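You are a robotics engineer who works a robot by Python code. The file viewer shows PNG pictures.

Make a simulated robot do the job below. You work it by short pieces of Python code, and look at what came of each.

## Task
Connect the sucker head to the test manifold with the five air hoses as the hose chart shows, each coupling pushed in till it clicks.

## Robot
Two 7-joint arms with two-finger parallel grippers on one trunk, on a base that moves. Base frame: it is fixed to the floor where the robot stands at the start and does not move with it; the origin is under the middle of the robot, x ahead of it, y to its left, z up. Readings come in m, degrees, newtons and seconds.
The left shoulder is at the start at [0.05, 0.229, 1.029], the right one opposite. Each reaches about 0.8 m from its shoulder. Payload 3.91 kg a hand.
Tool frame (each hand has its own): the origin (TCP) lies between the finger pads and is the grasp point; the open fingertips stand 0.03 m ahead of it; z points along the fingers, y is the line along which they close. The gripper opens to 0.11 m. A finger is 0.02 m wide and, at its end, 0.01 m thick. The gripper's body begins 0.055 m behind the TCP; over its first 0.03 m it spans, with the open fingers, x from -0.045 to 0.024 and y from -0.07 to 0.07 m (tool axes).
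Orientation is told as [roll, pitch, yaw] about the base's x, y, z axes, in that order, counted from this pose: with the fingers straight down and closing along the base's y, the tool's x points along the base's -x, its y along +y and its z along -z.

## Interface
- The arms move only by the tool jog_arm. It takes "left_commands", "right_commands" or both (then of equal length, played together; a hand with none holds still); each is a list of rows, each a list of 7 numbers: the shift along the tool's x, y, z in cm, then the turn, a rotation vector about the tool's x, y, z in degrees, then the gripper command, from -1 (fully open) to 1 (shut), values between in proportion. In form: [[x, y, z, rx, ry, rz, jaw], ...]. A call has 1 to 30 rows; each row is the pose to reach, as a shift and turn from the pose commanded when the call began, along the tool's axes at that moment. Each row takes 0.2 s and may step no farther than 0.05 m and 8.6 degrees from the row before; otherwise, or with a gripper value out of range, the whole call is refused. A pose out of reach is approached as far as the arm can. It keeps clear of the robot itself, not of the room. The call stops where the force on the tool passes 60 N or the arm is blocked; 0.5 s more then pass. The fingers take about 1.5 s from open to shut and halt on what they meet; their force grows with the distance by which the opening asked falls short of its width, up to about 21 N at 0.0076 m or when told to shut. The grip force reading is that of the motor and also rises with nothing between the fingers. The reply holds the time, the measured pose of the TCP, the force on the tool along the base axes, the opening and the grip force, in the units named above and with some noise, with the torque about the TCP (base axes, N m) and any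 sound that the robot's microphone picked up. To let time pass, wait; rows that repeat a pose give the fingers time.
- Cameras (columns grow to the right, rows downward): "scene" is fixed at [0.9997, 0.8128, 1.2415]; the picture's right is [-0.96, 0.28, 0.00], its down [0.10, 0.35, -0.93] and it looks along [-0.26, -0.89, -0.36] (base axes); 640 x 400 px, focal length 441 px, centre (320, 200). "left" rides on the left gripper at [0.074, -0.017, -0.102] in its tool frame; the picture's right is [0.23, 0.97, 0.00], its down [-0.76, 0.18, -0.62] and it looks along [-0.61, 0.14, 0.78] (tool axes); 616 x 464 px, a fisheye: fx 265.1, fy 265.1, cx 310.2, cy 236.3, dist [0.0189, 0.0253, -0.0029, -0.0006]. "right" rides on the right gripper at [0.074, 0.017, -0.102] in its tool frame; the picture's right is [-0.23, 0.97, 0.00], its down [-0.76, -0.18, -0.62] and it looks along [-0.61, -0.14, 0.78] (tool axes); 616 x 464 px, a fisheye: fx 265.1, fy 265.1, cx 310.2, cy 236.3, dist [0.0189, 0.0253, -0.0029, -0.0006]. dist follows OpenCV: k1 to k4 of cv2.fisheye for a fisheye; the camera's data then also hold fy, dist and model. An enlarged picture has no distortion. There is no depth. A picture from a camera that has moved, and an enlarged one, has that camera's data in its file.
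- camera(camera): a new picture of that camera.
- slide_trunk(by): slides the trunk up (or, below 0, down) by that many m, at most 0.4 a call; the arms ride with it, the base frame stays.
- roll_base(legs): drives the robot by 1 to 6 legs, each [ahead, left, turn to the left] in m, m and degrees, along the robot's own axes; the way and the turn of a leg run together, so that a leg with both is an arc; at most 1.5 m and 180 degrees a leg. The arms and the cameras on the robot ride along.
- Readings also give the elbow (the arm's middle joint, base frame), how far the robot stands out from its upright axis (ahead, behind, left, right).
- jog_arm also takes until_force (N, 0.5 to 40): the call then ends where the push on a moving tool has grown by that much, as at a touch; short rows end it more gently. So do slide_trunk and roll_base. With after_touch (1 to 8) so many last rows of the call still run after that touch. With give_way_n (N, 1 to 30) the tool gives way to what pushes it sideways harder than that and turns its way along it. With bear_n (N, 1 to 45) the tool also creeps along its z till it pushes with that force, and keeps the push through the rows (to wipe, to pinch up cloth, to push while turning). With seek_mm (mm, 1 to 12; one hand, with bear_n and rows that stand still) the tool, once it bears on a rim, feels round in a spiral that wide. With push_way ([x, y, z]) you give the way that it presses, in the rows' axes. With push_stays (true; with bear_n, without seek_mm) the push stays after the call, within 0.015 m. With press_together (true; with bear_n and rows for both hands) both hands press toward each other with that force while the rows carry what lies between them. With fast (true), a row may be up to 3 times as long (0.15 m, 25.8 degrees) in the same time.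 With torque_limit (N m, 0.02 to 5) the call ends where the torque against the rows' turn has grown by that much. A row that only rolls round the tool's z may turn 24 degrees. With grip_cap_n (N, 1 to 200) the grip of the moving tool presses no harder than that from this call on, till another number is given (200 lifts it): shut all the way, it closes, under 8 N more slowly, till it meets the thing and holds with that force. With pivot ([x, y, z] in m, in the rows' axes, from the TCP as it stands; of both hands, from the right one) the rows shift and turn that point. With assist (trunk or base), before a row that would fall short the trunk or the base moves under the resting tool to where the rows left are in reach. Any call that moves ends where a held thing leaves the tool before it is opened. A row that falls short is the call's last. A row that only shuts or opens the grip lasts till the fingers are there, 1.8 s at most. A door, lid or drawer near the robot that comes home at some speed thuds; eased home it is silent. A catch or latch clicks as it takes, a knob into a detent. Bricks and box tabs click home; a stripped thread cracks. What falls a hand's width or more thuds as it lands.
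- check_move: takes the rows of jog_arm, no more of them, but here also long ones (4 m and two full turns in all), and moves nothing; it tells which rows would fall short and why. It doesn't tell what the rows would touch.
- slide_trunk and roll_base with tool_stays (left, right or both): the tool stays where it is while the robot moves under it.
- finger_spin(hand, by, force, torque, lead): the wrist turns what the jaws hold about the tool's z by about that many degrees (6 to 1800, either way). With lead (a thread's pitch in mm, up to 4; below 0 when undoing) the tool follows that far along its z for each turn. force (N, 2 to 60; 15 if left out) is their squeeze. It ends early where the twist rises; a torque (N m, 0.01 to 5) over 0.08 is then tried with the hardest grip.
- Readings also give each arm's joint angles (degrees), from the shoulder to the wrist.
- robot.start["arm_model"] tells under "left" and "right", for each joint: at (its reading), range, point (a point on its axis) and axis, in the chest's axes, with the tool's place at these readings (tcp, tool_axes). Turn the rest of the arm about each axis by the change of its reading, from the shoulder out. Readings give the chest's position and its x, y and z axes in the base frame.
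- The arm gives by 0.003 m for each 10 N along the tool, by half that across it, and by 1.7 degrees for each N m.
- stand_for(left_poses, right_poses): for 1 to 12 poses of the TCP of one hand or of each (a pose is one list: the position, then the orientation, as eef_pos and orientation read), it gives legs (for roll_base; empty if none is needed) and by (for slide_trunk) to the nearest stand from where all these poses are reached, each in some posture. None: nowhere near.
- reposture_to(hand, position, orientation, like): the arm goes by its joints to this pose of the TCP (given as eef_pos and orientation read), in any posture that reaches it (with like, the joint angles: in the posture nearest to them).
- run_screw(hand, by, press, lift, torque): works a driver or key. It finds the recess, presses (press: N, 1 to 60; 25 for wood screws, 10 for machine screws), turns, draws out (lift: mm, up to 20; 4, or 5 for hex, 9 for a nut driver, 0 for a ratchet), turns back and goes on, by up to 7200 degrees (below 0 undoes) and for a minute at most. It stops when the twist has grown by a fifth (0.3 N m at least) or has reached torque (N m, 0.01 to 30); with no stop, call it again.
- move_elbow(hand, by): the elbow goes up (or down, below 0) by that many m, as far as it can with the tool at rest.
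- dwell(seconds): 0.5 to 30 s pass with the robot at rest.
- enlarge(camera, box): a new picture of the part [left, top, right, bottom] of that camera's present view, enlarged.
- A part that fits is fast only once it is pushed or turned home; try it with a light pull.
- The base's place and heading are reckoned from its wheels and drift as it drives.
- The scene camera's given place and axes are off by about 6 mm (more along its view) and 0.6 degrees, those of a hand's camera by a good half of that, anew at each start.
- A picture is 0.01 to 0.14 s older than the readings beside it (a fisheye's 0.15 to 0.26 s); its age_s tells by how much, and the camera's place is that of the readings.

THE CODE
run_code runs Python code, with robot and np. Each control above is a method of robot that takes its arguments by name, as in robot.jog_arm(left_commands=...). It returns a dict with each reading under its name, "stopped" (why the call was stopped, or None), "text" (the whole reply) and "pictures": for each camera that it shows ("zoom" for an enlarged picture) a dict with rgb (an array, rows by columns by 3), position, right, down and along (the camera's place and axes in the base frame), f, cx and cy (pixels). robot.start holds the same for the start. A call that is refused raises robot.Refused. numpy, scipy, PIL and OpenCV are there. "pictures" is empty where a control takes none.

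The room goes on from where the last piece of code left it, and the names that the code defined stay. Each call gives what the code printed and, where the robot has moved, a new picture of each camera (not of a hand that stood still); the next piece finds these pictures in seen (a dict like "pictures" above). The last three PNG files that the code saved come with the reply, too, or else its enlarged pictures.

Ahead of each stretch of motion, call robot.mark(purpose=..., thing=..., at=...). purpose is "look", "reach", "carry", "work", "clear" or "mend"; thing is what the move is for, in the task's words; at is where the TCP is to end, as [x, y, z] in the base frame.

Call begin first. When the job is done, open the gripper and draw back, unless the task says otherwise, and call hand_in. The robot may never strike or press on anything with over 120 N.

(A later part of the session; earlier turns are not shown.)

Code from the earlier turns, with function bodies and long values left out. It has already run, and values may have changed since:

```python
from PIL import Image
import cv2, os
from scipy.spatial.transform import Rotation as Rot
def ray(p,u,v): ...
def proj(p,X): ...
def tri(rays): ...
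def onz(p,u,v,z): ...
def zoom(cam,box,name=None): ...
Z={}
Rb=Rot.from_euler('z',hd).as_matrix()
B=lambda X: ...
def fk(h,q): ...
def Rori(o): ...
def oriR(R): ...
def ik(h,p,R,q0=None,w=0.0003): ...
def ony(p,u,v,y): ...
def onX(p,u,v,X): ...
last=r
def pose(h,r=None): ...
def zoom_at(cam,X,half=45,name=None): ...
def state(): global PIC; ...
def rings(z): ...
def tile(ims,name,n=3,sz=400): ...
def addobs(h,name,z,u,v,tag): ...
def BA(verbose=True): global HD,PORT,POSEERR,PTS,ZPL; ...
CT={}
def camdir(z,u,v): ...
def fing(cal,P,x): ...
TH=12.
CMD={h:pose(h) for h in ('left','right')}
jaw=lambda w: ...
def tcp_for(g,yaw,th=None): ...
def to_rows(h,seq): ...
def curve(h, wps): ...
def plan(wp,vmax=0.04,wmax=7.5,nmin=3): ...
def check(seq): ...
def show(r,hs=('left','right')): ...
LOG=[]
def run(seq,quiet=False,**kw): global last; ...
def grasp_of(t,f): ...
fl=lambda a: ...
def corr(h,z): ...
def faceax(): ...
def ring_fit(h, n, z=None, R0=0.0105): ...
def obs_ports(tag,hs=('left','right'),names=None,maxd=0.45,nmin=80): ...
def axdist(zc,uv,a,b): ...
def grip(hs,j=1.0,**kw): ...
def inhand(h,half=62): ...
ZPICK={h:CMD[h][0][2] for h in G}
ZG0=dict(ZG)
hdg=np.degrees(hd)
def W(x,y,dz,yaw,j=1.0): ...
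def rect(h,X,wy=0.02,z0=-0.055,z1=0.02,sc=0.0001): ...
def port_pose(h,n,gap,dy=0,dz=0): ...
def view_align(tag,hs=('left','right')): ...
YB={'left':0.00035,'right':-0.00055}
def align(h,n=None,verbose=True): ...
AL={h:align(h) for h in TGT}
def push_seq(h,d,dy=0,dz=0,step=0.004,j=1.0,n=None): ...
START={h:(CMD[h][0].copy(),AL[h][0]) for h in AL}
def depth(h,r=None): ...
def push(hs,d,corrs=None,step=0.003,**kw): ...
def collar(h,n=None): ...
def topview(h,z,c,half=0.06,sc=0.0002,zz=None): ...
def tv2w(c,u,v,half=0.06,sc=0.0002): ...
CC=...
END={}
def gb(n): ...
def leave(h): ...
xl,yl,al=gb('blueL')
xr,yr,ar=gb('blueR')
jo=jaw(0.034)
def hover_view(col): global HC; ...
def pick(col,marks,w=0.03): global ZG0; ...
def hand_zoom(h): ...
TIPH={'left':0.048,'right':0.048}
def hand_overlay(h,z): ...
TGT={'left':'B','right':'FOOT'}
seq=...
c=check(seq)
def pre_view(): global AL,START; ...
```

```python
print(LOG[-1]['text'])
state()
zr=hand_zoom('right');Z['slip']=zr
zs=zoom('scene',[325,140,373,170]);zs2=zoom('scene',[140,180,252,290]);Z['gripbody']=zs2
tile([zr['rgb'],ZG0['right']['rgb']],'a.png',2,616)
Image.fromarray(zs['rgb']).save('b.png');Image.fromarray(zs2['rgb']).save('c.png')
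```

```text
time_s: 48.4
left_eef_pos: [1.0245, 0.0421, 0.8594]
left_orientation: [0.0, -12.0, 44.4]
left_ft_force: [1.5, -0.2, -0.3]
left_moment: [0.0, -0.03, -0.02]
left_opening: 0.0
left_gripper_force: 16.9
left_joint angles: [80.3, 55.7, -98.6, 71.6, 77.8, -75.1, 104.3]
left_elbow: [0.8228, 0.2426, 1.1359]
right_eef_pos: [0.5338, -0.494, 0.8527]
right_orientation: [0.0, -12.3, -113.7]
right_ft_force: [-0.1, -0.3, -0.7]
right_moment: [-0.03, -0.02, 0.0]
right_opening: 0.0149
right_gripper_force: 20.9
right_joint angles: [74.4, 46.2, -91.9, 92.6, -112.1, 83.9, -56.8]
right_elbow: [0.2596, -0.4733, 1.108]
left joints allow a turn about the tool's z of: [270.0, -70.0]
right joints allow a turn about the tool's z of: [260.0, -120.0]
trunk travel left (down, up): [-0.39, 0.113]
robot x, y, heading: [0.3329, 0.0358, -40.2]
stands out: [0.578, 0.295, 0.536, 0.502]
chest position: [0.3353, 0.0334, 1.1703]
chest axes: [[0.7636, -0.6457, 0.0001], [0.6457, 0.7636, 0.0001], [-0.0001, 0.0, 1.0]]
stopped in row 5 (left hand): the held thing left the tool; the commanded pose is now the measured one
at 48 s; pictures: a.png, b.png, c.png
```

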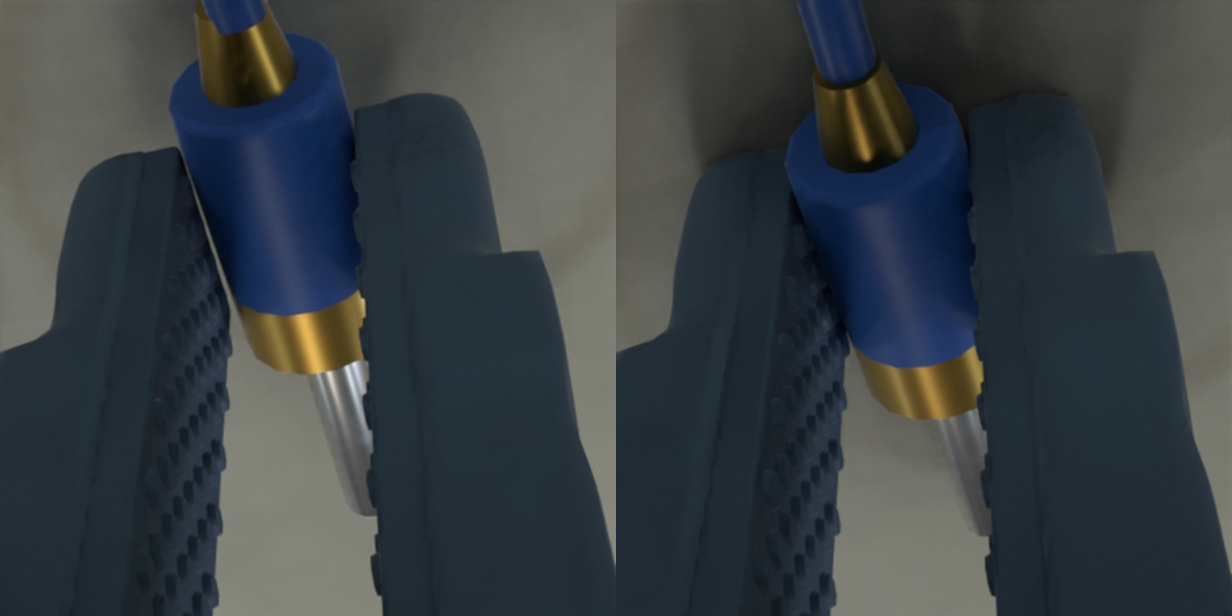

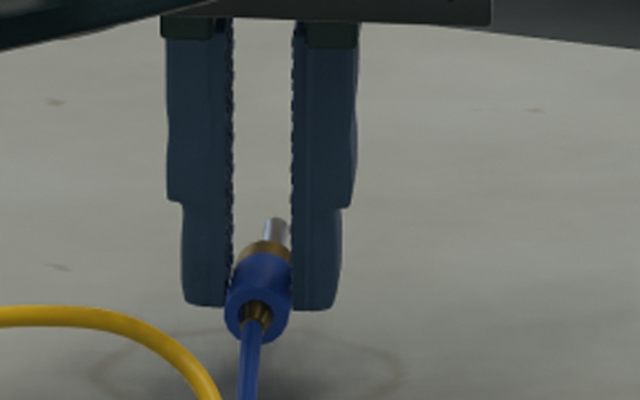

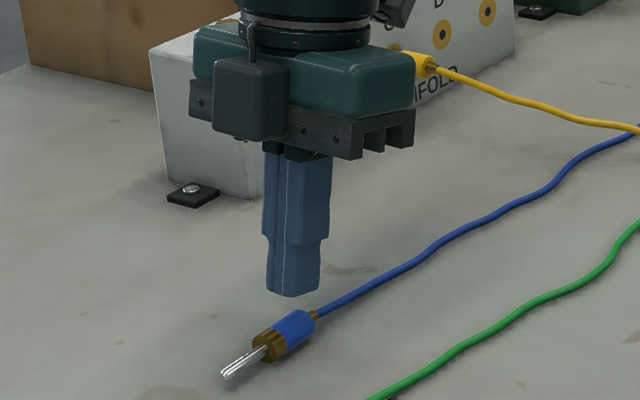

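```python
zn=zoom('scene',[150,250,342,370]);tile([zn['rgb'][:200,:320],Z['s_near']['rgb'][:200,:320]],'c.png',2,640)
for a,b in (((226,375),(58,115)),((318,313),(148,57))): print(B(onz(Z['gripbody'],*a,0.818)-onz(Z['s_near'],*b,0.818)))
xl,yl,al=gb('blueL');xr,yr,ar=gb('blueR')
robot.mark(purpose='mend',thing='blue air hose couplings: set down and grip anew',at=fl(W(xl,yl,0,al)[0]))
seq=plan({'left':[W(xl,yl,0.02,al,jaw(0.032))],'right':[W(xr,yr,0.0075,ar,1.0)]},vmax=0.008)
seq['left']=[(P,R,jaw(0.032)) for P,R,j in seq['left']]
for h in seq: seq[h].append((*seq[h][-1][:2],jaw(0.032)))
r=run(seq)
hover_view('blue')
```

```text
[-0.0012 -0.0056  0.    ]
[ 0.0008 -0.004  -0.    ]
t 49.5 stopped None ["left joints allow a turn about the tool's z of: [270.0, -60.0]", "right joints allow a turn about the tool's z of: [260.0, -120.0]"]
  left B [0.734  0.7278 0.8514] err mm [-0.6 -0.  -0.8] ori [0.1, -11.9, 48.3] F [0.3 0.8 0.3] M [ 0.03 -0.03 -0.02] open 0.0321 0.0 q [ 79  56 -98  69  78 -75 106]
  right B [ 0.7291 -0.013   0.841 ] err mm [1.1 1.6 1.3] ori [0.0, -11.8, -117.1] F [ 1.  -0.6 -1.4] M [ 0.04  0.01 -0.02] open 0.0319 0.1 q [  73   46  -92   90 -112   83  -55]
left cam-implied TCP - CMD [ 0.3  1.3 -0.8]
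right cam-implied TCP - CMD [2.3 1.  0.5]
at 50 s; pictures: scene, right, left, c.png, a.png, b.png
```

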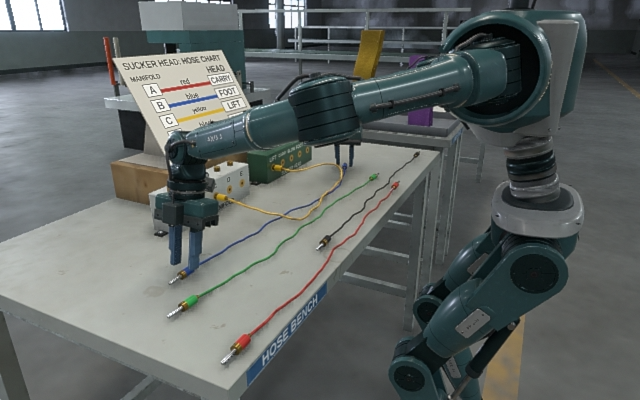

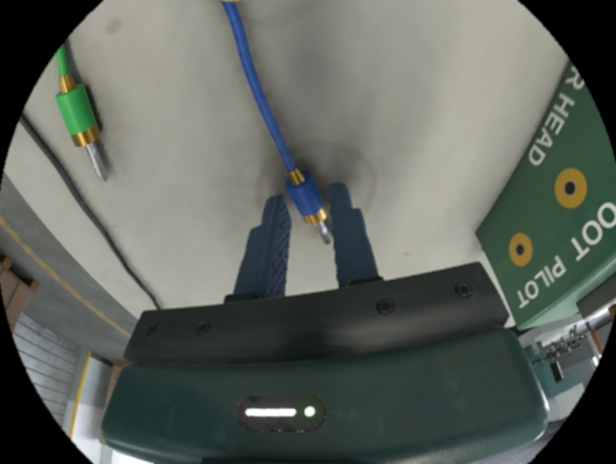

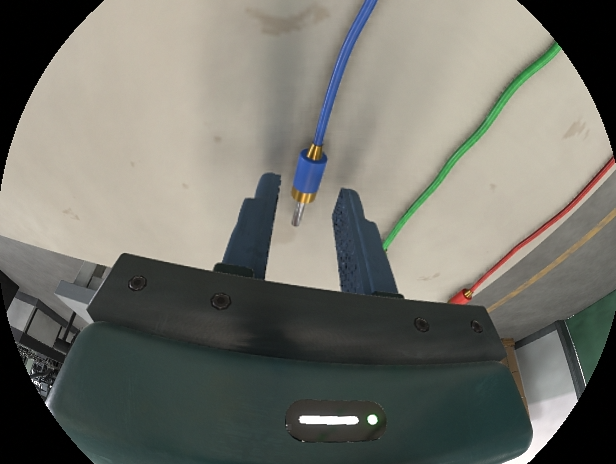

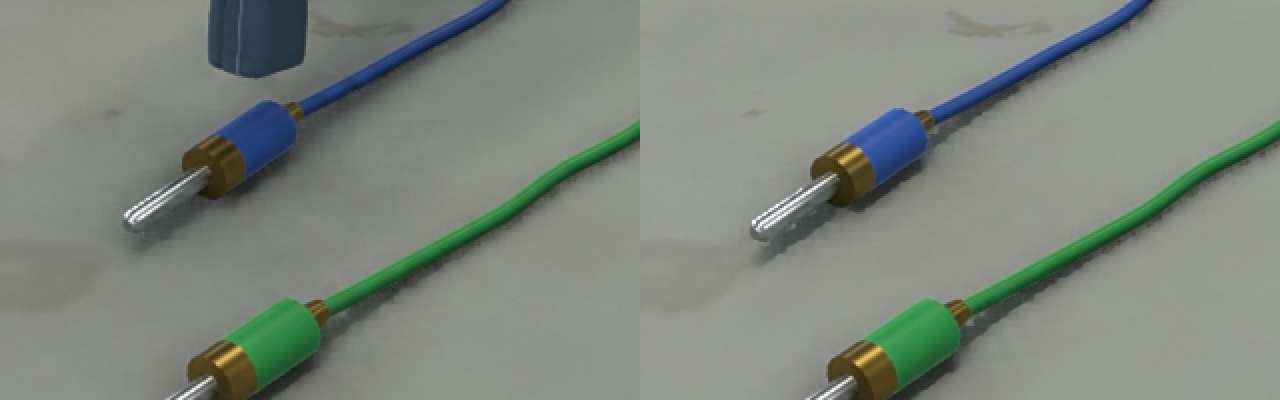

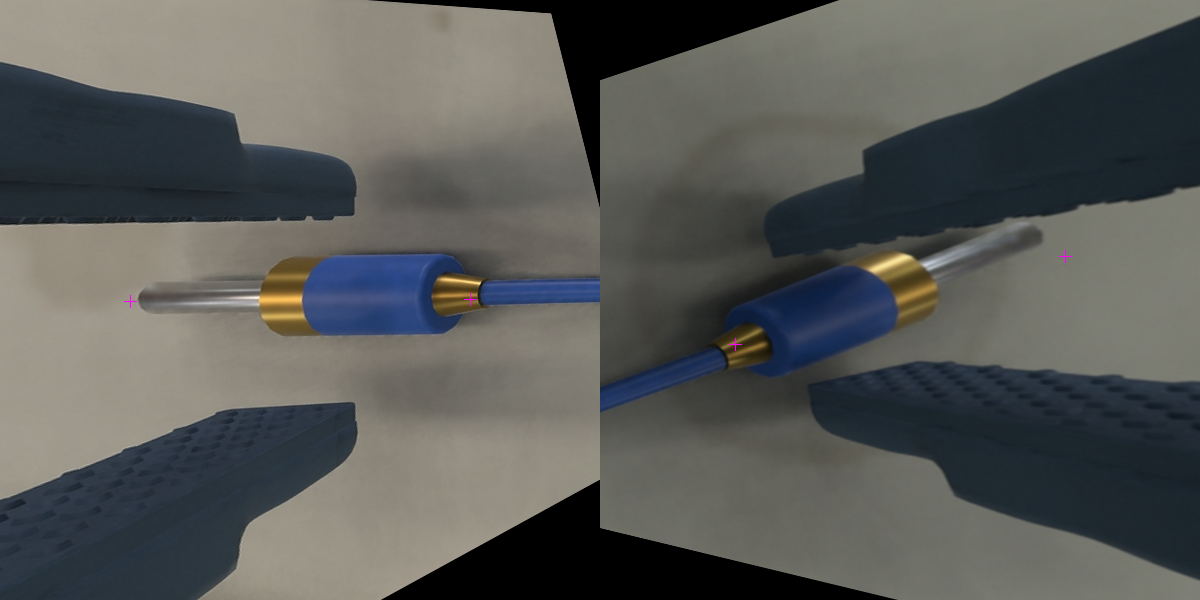

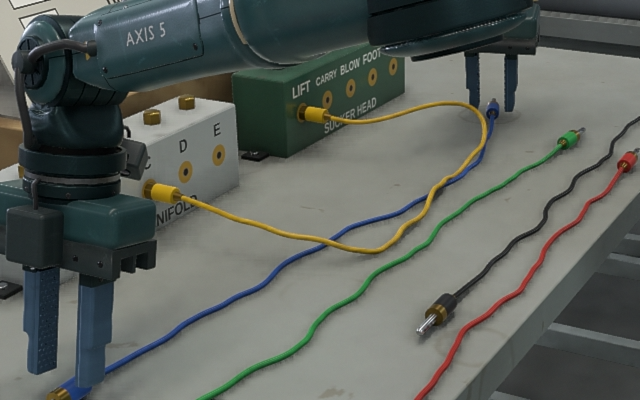

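```python
ZA=0.8056
def pick(col,marks,w=0.03,purpose='reach'):
    global ZG0
    wp={}
    for h,n in (('left',col+'L'),('right',col+'R')):
        ec=PIC[h]['position']-CMD[h][1]@CT[h][0]-CMD[h][0];er=pose(h)[0]-CMD[h][0];e=(ec+er)/2*0.9
        CMD[h]=(CMD[h][0]+e,CMD[h][1])
        sh=(e-ec)*[1,1,0]
        END[n]=tuple(tv2w(HC[h],*uv)+sh for uv in marks[h])
        x,y,a=gb(n);print(n,round(x,4),round(y,4),round(a,1),'len',np.linalg.norm(END[n][0]-END[n][1]).round(4))
        up=CMD[h][0][2]-W(x,y,0,a)[0][2]
        wp[h]=[W(x,y,up*0.45,a,jaw(w)),W(x,y,0,a,jaw(w))]
    robot.mark(purpose=purpose,thing=col+' air hose couplings',at=fl(wp['left'][-1][0]))
    r=run(plan(wp,vmax=0.014,wmax=6))
    if r['stopped'] or any(r[h+'_ft_force'][2]>4 for h in wp): return r
    return close_on(r)
def close_on(r0):
    global ZG0
    hs=['left','right'];r=grip(hs);state()
    for h in hs:
        zs=[r0[h+'_eef_pos'][2],r[h+'_eef_pos'][2],(PIC[h]['position']-CMD[h][1]@CT[h][0])[2]]
        print(h,'z',np.round(zs,4),CMD[h][0][2].round(4))
        P=CMD[h][0].copy();P[2]=np.mean(zs+[P[2]]);CMD[h]=(P,CMD[h][1]);ZPICK[h]=P[2]
    ZG0={h:hand_zoom(h) for h in hs}
    tile([hand_overlay(h,ZG0[h]) for h in hs],'a.png',2,616)
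    return r
r=pick('blue',{'left':((141,300),(485,292)),'right':((440,231),(119,358))},w=0.032,purpose='mend')
```

```text
blueL 0.7352 0.73 91.3 len 0.0688
blueR 0.7282 -0.0162 -68.4 len 0.069
t 50.6 stopped None ["left joints allow a turn about the tool's z of: [280.0, -60.0]", "right joints allow a turn about the tool's z of: [240.0, -110.0]"]
  left B [0.7368 0.7253 0.832 ] err mm [1.5 0.9 0.4] ori [0.0, -12.0, 49.3] F [0.3 0.4 0.4] M [-0.02 -0.01 -0.03] open 0.0321 0.1 q [ 77  54 -98  66  78 -73 107]
  right B [ 0.7233 -0.0124  0.8308] err mm [-2.8 -1.4 -0.8] ori [-0.1, -12.1, -110.6] F [0.7 0.7 3.1] M [-0.03  0.04  0.02] open 0.0321 0.1 q [  72   46  -93   92 -114   81  -59]
t 51.3 stopped None ["left joints allow a turn about the tool's z of: [280.0, -60.0]", "right joints allow a turn about the tool's z of: [240.0, -110.0]"]
  left B [0.7368 0.7251 0.8321] err mm [1.4 0.6 0.5] ori [0.0, -12.0, 49.3] F [-0.7 -0.3  0.1] M [-0.01  0.01 -0.02] open 0.0149 21.0 q [ 77  54 -98  66  78 -73 107]
  right B [ 0.7229 -0.0124  0.8308] err mm [-3.3 -1.3 -0.8] ori [-0.1, -12.1, -110.6] F [0.7 0.3 3.3] M [0.04 0.04 0.01] open 0.0147 21.3 q [  72   46  -93   92 -114   81  -59]
left z [0.832  0.8321 0.8319] 0.8316
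right z [0.8308 0.8308 0.8308] 0.8316
at 51 s; pictures: scene, right, left, a.png
```

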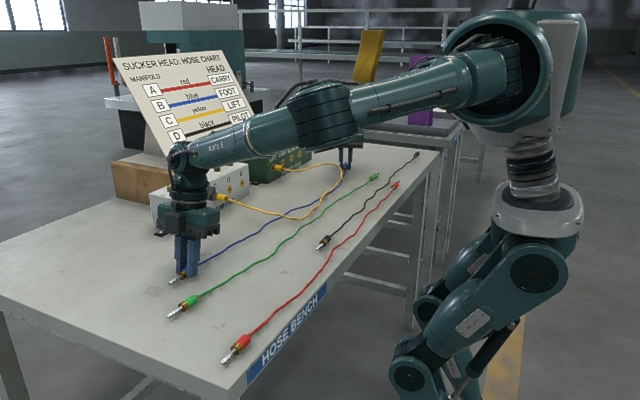

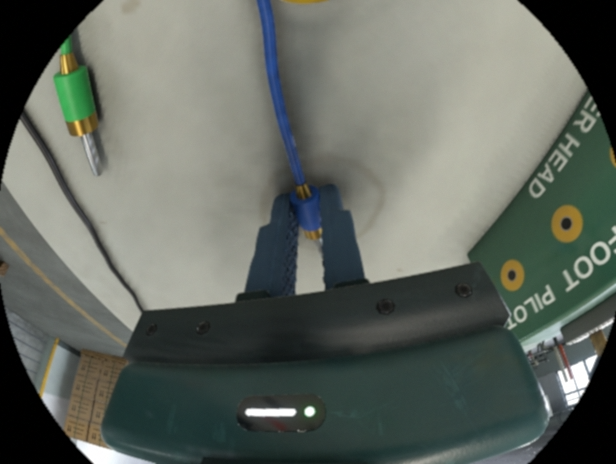

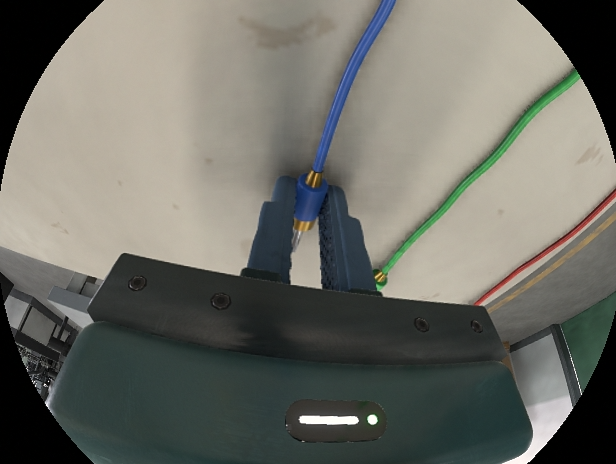

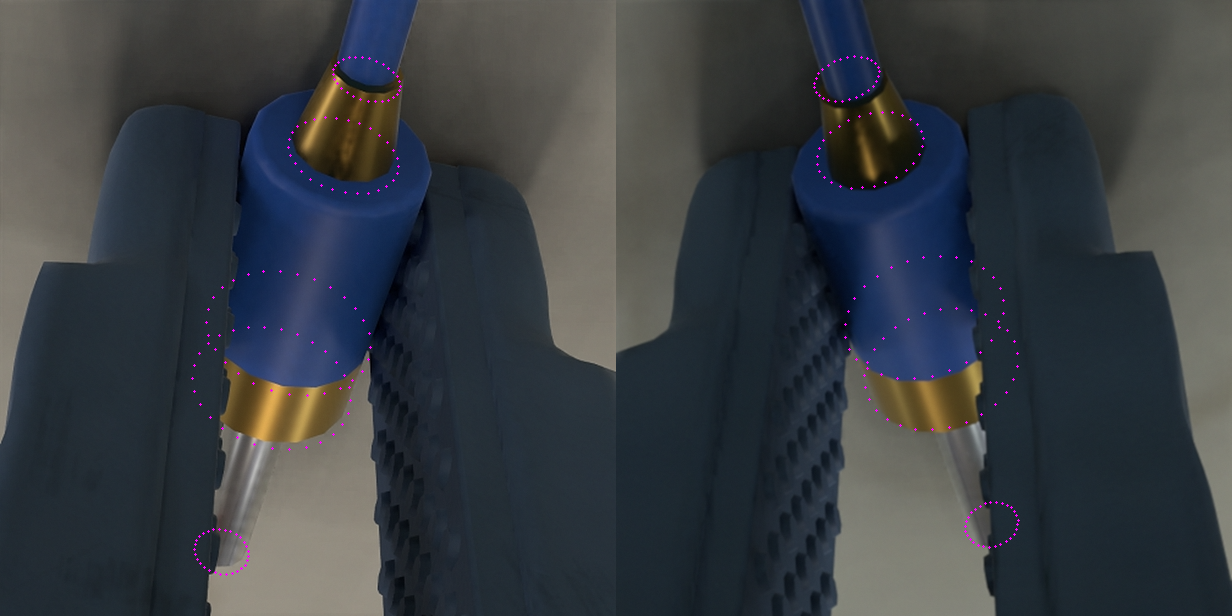

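```python
CMD['right']=(CMD['right'][0]+Rb@[-0.002,-0.001,-0.0008],CMD['right'][1])
CMD['left']=(CMD['left'][0]+Rb@[0.0008,0.0004,0],CMD['left'][1])
def lift(h,dz=0.022,back=0.004):
    P,R=CMD[h];a=R[:,0]*[1,1,0];a/=np.linalg.norm(a);return (P+a*back+[0,0,dz],R,1.0)
def moved(h):
    z=hand_zoom(h);f=lambda im:(lambda a:(a/(a.sum(2,keepdims=True)+30)).astype(np.float32))(cv2.GaussianBlur(im,(5,5),0).astype(float))
    x0=250 if h=='left' else 180
    m=cv2.matchTemplate(f(z['rgb'])[0:330,x0-60:x0+230],f(ZG0[h]['rgb'])[70:250,x0:x0+170],cv2.TM_CCOEFF_NORMED)
    _,s,_,l=cv2.minMaxLoc(m);print(h,'in-hand shift px',l[0]-60,l[1]-70,round(s,2));return np.hypot(l[0]-60,l[1]-70),z
robot.mark(purpose='carry',thing='blue air hose couplings to manifold B and head FOOT',at=fl(port_pose('left','B',0.005)[0]))
r=run(plan({h:[lift(h)] for h in TGT},vmax=0.008))
state();mv={h:moved(h) for h in TGT}
tile([hand_overlay(h,mv[h][1]) for h in TGT],'c.png',2,616)
if not r['stopped'] and all(m[0]<6 for m in mv.values()):
    seq=plan({'left':[W(0.768,0.62,0.06,22),W(0.795,0.527,0.042,0),(*port_pose('left','B',0.005),1.0)],
          'right':[W(0.765,0.012,0.05,-18),W(0.795,0.028,0.04,0),(*port_pose('right','FOOT',0.005),1.0)]},vmax=0.035)
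    r=run(seq);pre_view()
```

```text
t 52.7 stopped None ["left joints allow a turn about the tool's z of: [280.0, -60.0]", "right joints allow a turn about the tool's z of: [240.0, -110.0]"]
  left B [0.7341 0.7195 0.8529] err mm [-2.2 -1.3 -1. ] ori [0.0, -12.0, 49.3] F [ 1.1  0.2 -0.3] M [-0.01  0.01  0.01] open 0.0149 20.8 q [ 79  55 -97  69  78 -76 108]
  right B [ 0.7221 -0.0086  0.8528] err mm [-0.6 -0.3  0.6] ori [-0.1, -12.1, -110.6] F [-0.5 -0.2 -0.1] M [0.01 0.01 0.01] open 0.0147 20.6 q [  74   47  -92   94 -112   84  -59]
left in-hand shift px 0 1 0.98
right in-hand shift px 0 2 0.96
t 57.7 stopped None ["left joints allow a turn about the tool's z of: [200.0, -140.0]", "right joints allow a turn about the tool's z of: [340.0, -30.0]"]
  left B [0.815  0.5201 0.8701] err mm [ 1.1 -0.1  1.2] ori [-0.1, -11.9, -42.0] F [-0.6 -0.4 -1. ] M [ 0.01 -0.01  0.01] open 0.0149 21.0 q [ 81  38 -97  71  80 -66  35]
  right B [0.8117 0.0313 0.8703] err mm [-1.   1.5  2.3] ori [0.0, -12.1, -42.1] F [ 0.6  0.1 -0.7] M [ 0.01 -0.03 -0.01] open 0.0147 21.2 q [  78   38  -92   77 -106   70 -136]
left B port-tip mm [ 5.14 -0.61 -0.09] rings {'B': 50, 'C': 88, 'D': 120, 'E': 120} vis TCP-CMD [0.  0.4 0.3] ori [ -0.18 -11.93 -42.03]
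right FOOT port-tip mm [ 6.01 -2.69 -1.66] rings {'LIFT': 80, 'CARRY': 120, 'BLOW': 120, 'FOOT': 55} vis TCP-CMD [-0.7  3.2  1.7] ori [  0.11 -12.13 -42.06]
at 58 s; pictures: scene, right, left, c.png, a.png, b.png
```

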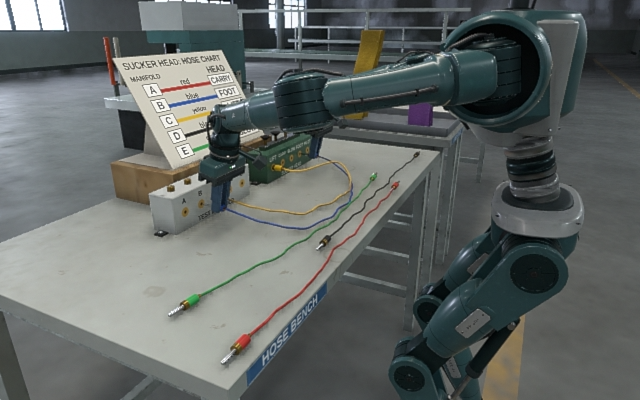

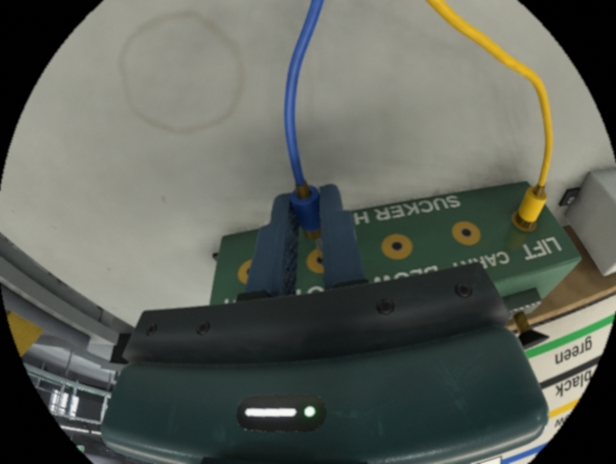

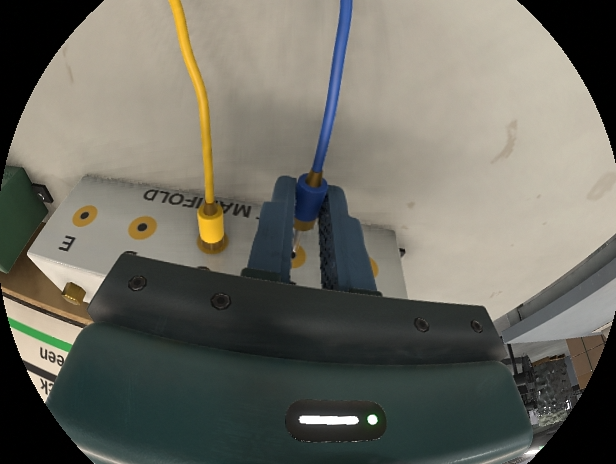

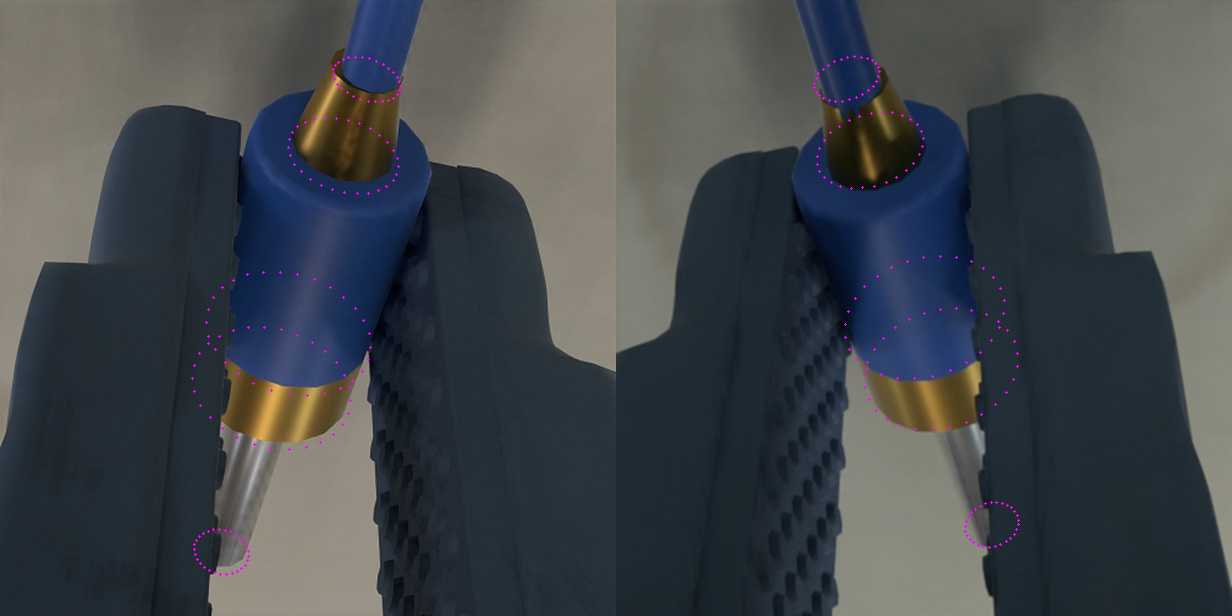

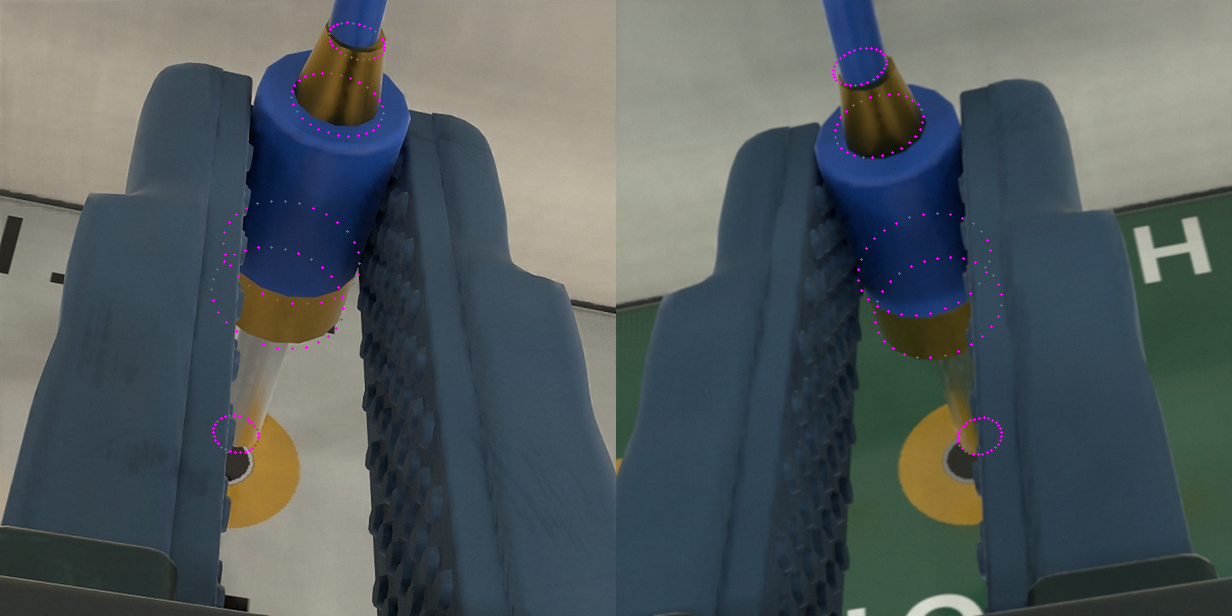

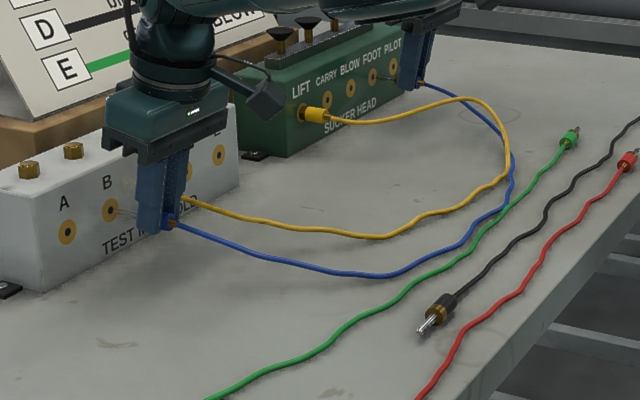

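```python
def cmd_depth(h):
    nx,ey=faceax();return (CMD[h][0]-START[h][0])@nx-START[h][1]
def Fx(h,r=None): return np.array((r or last)[h+'_ft_force'])@faceax()[0]
def feed(col):
    robot.mark(purpose='work',thing=f"push {col} couplings into manifold port {TGT['left']} and head port {TGT['right']}",at=fl(port_pose('left',TGT['left'],-0.012)[0]))
    return push(list(TGT),{h:AL[h][0]+0.012 for h in TGT},{h:tuple(AL[h][1:]) for h in TGT},step=0.0035,until_force=7)
def seat(h,col,to=0.0425):
    robot.mark(purpose='work',thing=f"push {col} coupling into port {TGT[h]} till it clicks",at=fl(port_pose(h,TGT[h],-0.032)[0]))
    r=push([h],{h:to-cmd_depth(h)},step=0.004,until_force=28)
    if 'snap' not in r['text'] or r['stopped']: return False
    return tug(h,col)
def tug(h,col):
    robot.mark(purpose='work',thing=f"light pull on {col} coupling in port {TGT[h]}",at=fl(port_pose(h,TGT[h],-0.031)[0]))
    r=push([h],{h:(Fx(h)-3.0)*0.00042},step=0.004)
    if Fx(h)<0.8: return False
    robot.mark(purpose='clear',thing=f"{col} coupling in port {TGT[h]}",at=fl(CMD[h][0]))
    grip([h],jaw(0.034));return True
def post_view():
    state();tile([collar(h) for h in TGT],'a.png',2,616)
r=feed('blue')
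ok=(not r['stopped']) and seat('left','blue') and seat('right','blue')
print(ok);post_view()
```

```text
t 59.6 stopped None ["left joints allow a turn about the tool's z of: [200.0, -140.0]", "right joints allow a turn about the tool's z of: [320.0, -30.0]"]
  left B [0.8302 0.5194 0.8704] err mm [-0.8 -0.1  1.6] ori [-0.2, -11.7, -42.1] F [-0.5 -2.2 -2.5] M [-0.04  0.13 -0.06] open 0.0149 21.5 q [ 81  35 -96  65  82 -66  31]
  right B [0.8296 0.0293 0.8679] err mm [-1.   2.2  1.6] ori [0.1, -12.2, -41.9] F [-3.2  2.7  1.2] M [ 0.07 -0.05  0.07] open 0.0147 20.5 q [  78   36  -91   71 -104   69 -140]
depth mm {'left': np.float64(11.2), 'right': np.float64(11.0)}
t 61.5 stopped None ["left joints allow a turn about the tool's z of: [190.0, -150.0]", 'heard: snap']
  left B [0.8533 0.518  0.8692] err mm [-8.3 -1.5  0.4] ori [-0.2, -10.2, -42.1] F [-24.2  -1.1   3.9] M [0.   0.55 0.03] open 0.0149 21.1 q [ 80  29 -94  53  84 -68  24]
depth mm {'left': np.float64(34.2)}
t 62.4 stopped None ["left joints allow a turn about the tool's z of: [200.0, -140.0]"]
  left B [0.8514 0.5189 0.8684] err mm [ 1.3 -0.6 -0.4] ori [-0.1, -12.1, -42.0] F [ 4.7  0.4 -0.8] M [0.02 0.04 0.02] open 0.0148 20.8 q [ 80  31 -94  57  82 -67  27]
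depth mm {'left': np.float64(32.3)}
t 63.8 stopped None ["left joints allow a turn about the tool's z of: [200.0, -140.0]"]
  left B [0.8511 0.5192 0.8685] err mm [ 1.  -0.3 -0.3] ori [-0.1, -12.0, -42.0] F [-0.5  0.1  0.9] M [0.   0.01 0.01] open 0.0339 0.1 q [ 80  30 -94  57  82 -67  27]
t 66.0 stopped stopped in row 8 (right hand): the force on the tool changed by as much as was asked; the commanded pose now lies on the row's line, as far along as the tool got ["right joints allow a turn about the tool's z of: [320.0, -20.0]", 'heard: snap', "stopped in row 8 (right hand): the force on the tool changed by as much as was asked; the commanded pose now lies on the row's line, as far along as the tool got"]
  right B [0.8474 0.0286 0.8678] err mm [-13.8   1.7   1.5] ori [0.1, -10.6, -41.7] F [-6.2  1.3  2.2] M [0.03 0.15 0.  ] open 0.0147 21.3 q [  78   32  -90   62 -102   70 -145]
depth mm {'right': np.float64(28.7)}
False
at 66 s; pictures: scene, right, left, a.png
```

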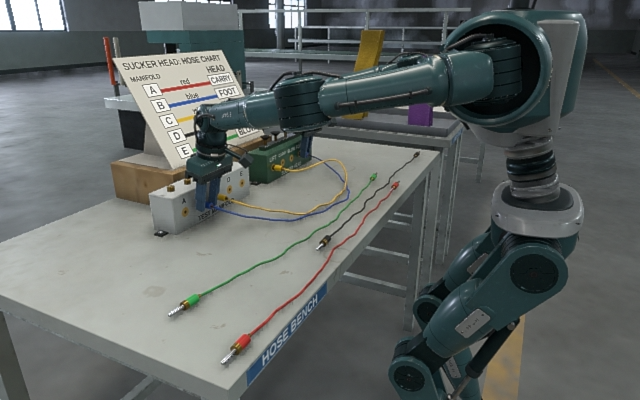

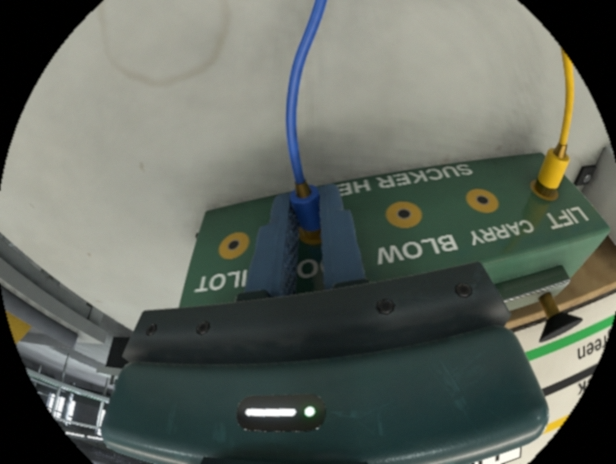

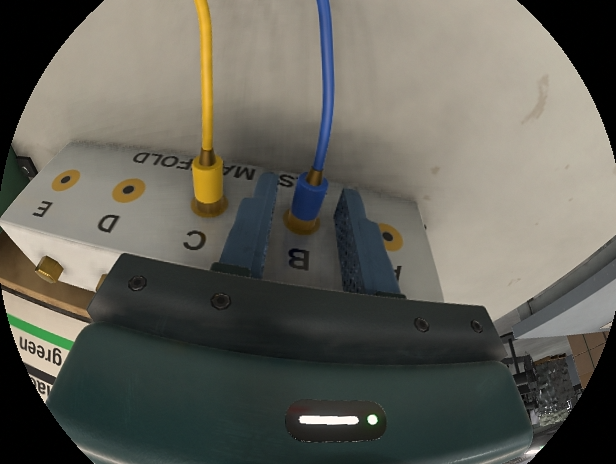

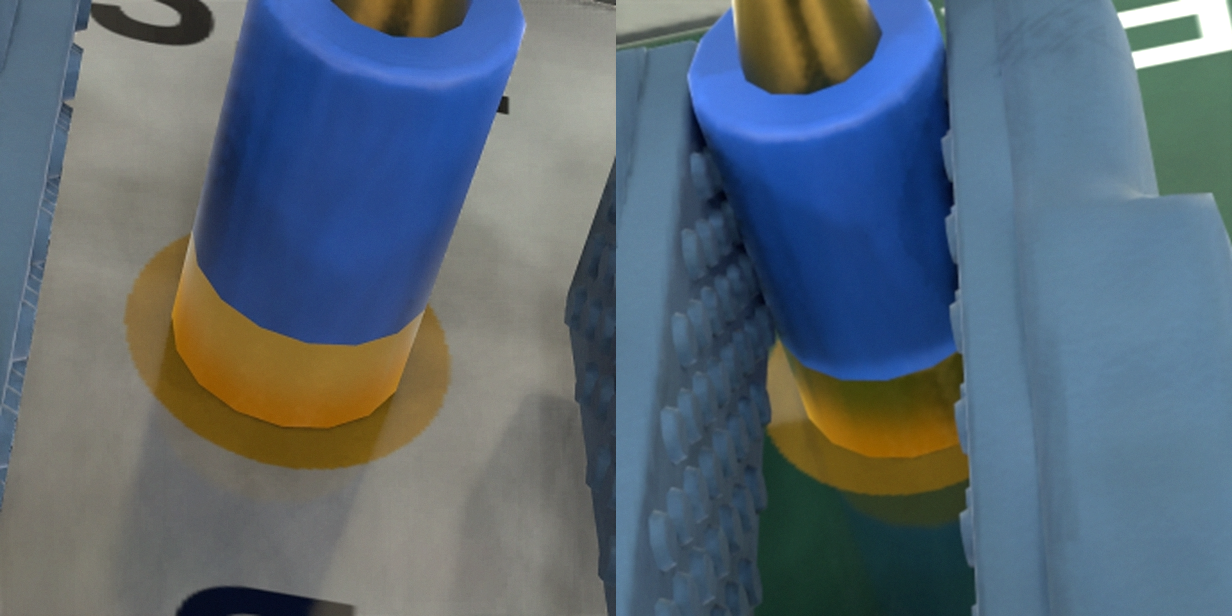

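```python
def tug(h,col,k=0.00040):
    robot.mark(purpose='work',thing=f"light pull on {col} coupling in port {TGT[h]}",at=fl(port_pose(h,TGT[h],-0.031)[0]))
    r=push([h],{h:(Fx(h)-2.6)*k},step=0.004)
    if Fx(h)<0.8: return False
    robot.mark(purpose='clear',thing=f"{col} coupling in port {TGT[h]}",at=fl(CMD[h][0]))
    grip([h],jaw(0.034));return True
print(tug('right','blue'))
state()
def gapview(h,n):
    z=zoom_at(h,PORT[n]-faceax()[0]*0.006,22);f=ring_fit(h,n,R0=0.011)
    X=f['X'] if f else PORT[n];nx,ey=faceax();zc=corr(h,z)
    im=z['rgb'].astype(float);im=np.clip(im*110/np.median(im.mean(2)),0,255).astype(np.uint8)
    for s,rad in ((0,0.011),(0,0.008),(0.008,0.008)):
        for p in proj(zc,[X-nx*s+rad*(np.cos(t)*ey+[0,0,np.sin(t)]) for t in np.linspace(0,np.pi,20)]): cv2.circle(im,tuple((p-0.5).round().astype(int)),1,(255,0,255),-1)
    cv2.putText(im,f"{h} {n} {f['n'] if f else None}",(5,20),0,0.6,(255,255,255),1)
    return im
tile([gapview('left','B'),gapview('left','C'),gapview('right','FOOT')],'a.png',3,616)
```

```text
t 66.7 stopped None ["right joints allow a turn about the tool's z of: [320.0, -30.0]"]
  right B [0.8476 0.0284 0.8671] err mm [3.7 1.4 0.8] ori [0.2, -11.9, -42.0] F [ 3.   3.2 -0.7] M [0.06 0.19 0.13] open 0.0148 21.1 q [  78   32  -91   64 -103   69 -144]
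depth mm {'right': np.float64(28.9)}
t 67.6 stopped None ["right joints allow a turn about the tool's z of: [320.0, -30.0]"]
  right B [0.8475 0.0279 0.8678] err mm [3.7 0.8 1.5] ori [0.3, -11.7, -41.9] F [-0.1 -0.3  0.1] M [ 0.01 -0.    0.01] open 0.0339 0.2 q [  78   32  -91   64 -103   69 -144]
True
at 68 s; pictures: scene, right, a.png
```

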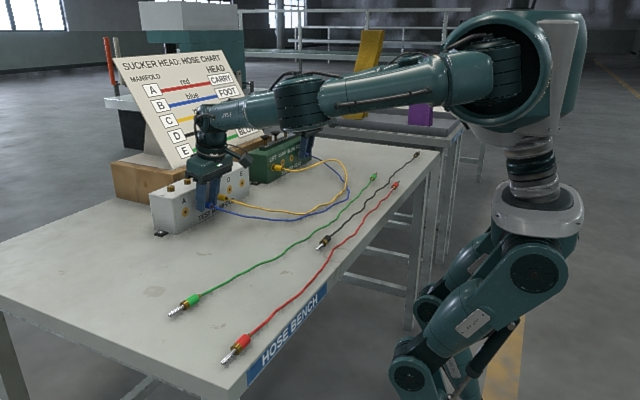

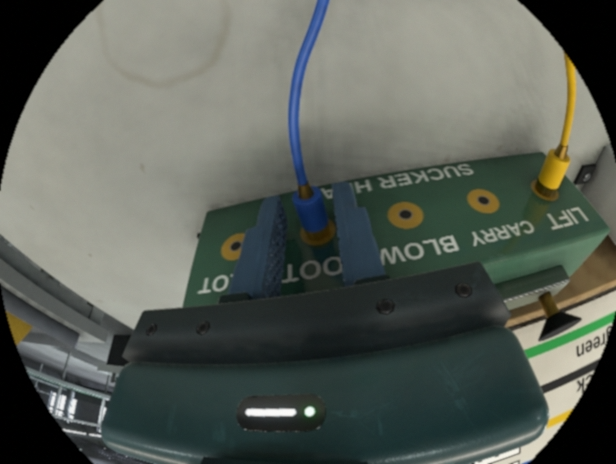

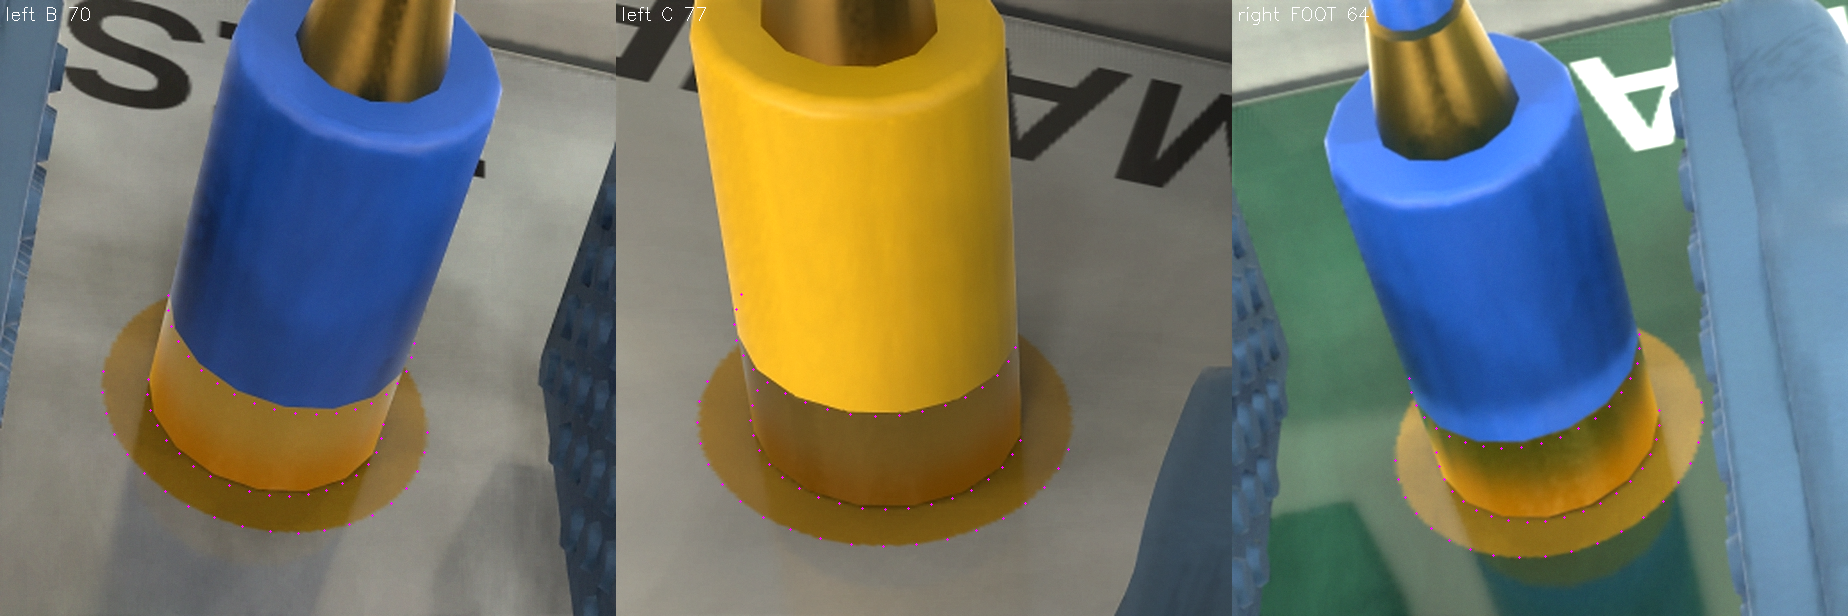

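```python
def sync(hs=('left','right'),kp=0.8,kr=0.4):
    for h in hs:
        P,R=pose(h);P0_,R0=CMD[h]
        CMD[h]=(P0_+kp*(P-P0_),Rot.from_rotvec(kr*Rot.from_matrix(R@R0.T).as_rotvec()).as_matrix()@R0)
sync()
zf=zoom('scene',[325,130,435,199]);tile([zf['rgb'],Z['s_far']['rgb']],'c.png',2,640)
xl,yl,al=gb('greenL');xr,yr,ar=gb('greenR')
seq=plan({'left':[leave('left'),W(0.75,0.66,0.09,45,jo),W(xl,yl-0.003,0.035,al,jo)],'right':[leave('right'),W(0.72,0.03,0.12,-45,jo),W(xr,yr,0.035,ar,jo)]})
c=check(seq)
if 'every row' in c['text']:
    robot.mark(purpose='reach',thing='green air hose couplings',at=fl(W(xl,yl,0,al)[0]))
    r=run(seq);hover_view('green')
```

```text
{'left': 30, 'right': 30} every row is in reach
t 74.1 stopped None ["left joints allow a turn about the tool's z of: [260.0, -70.0]", "right joints allow a turn about the tool's z of: [190.0, -160.0]"]
  left B [0.6623 0.7988 0.8646] err mm [ 1.3  0.1 -2. ] ori [-0.2, -12.2, 43.9] F [ 0.8  0.7 -0.2] M [0.   0.03 0.02] open 0.0339 0.1 q [ 78  72 -97  80  77 -73  96]
  right B [0.6044 0.0568 0.8662] err mm [-2.2  1.3 -0.4] ori [0.1, -12.2, -136.0] F [-0.2 -0.1  0. ] M [-0.04 -0.01  0.03] open 0.0339 0.1 q [  72   46  -92  117 -111   94  -12]
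left cam-implied TCP - CMD [ 0.7  0.4 -1.5]
right cam-implied TCP - CMD [-1.8  2.2  0.6]
at 74 s; pictures: scene, right, left, c.png, a.png, b.png
```

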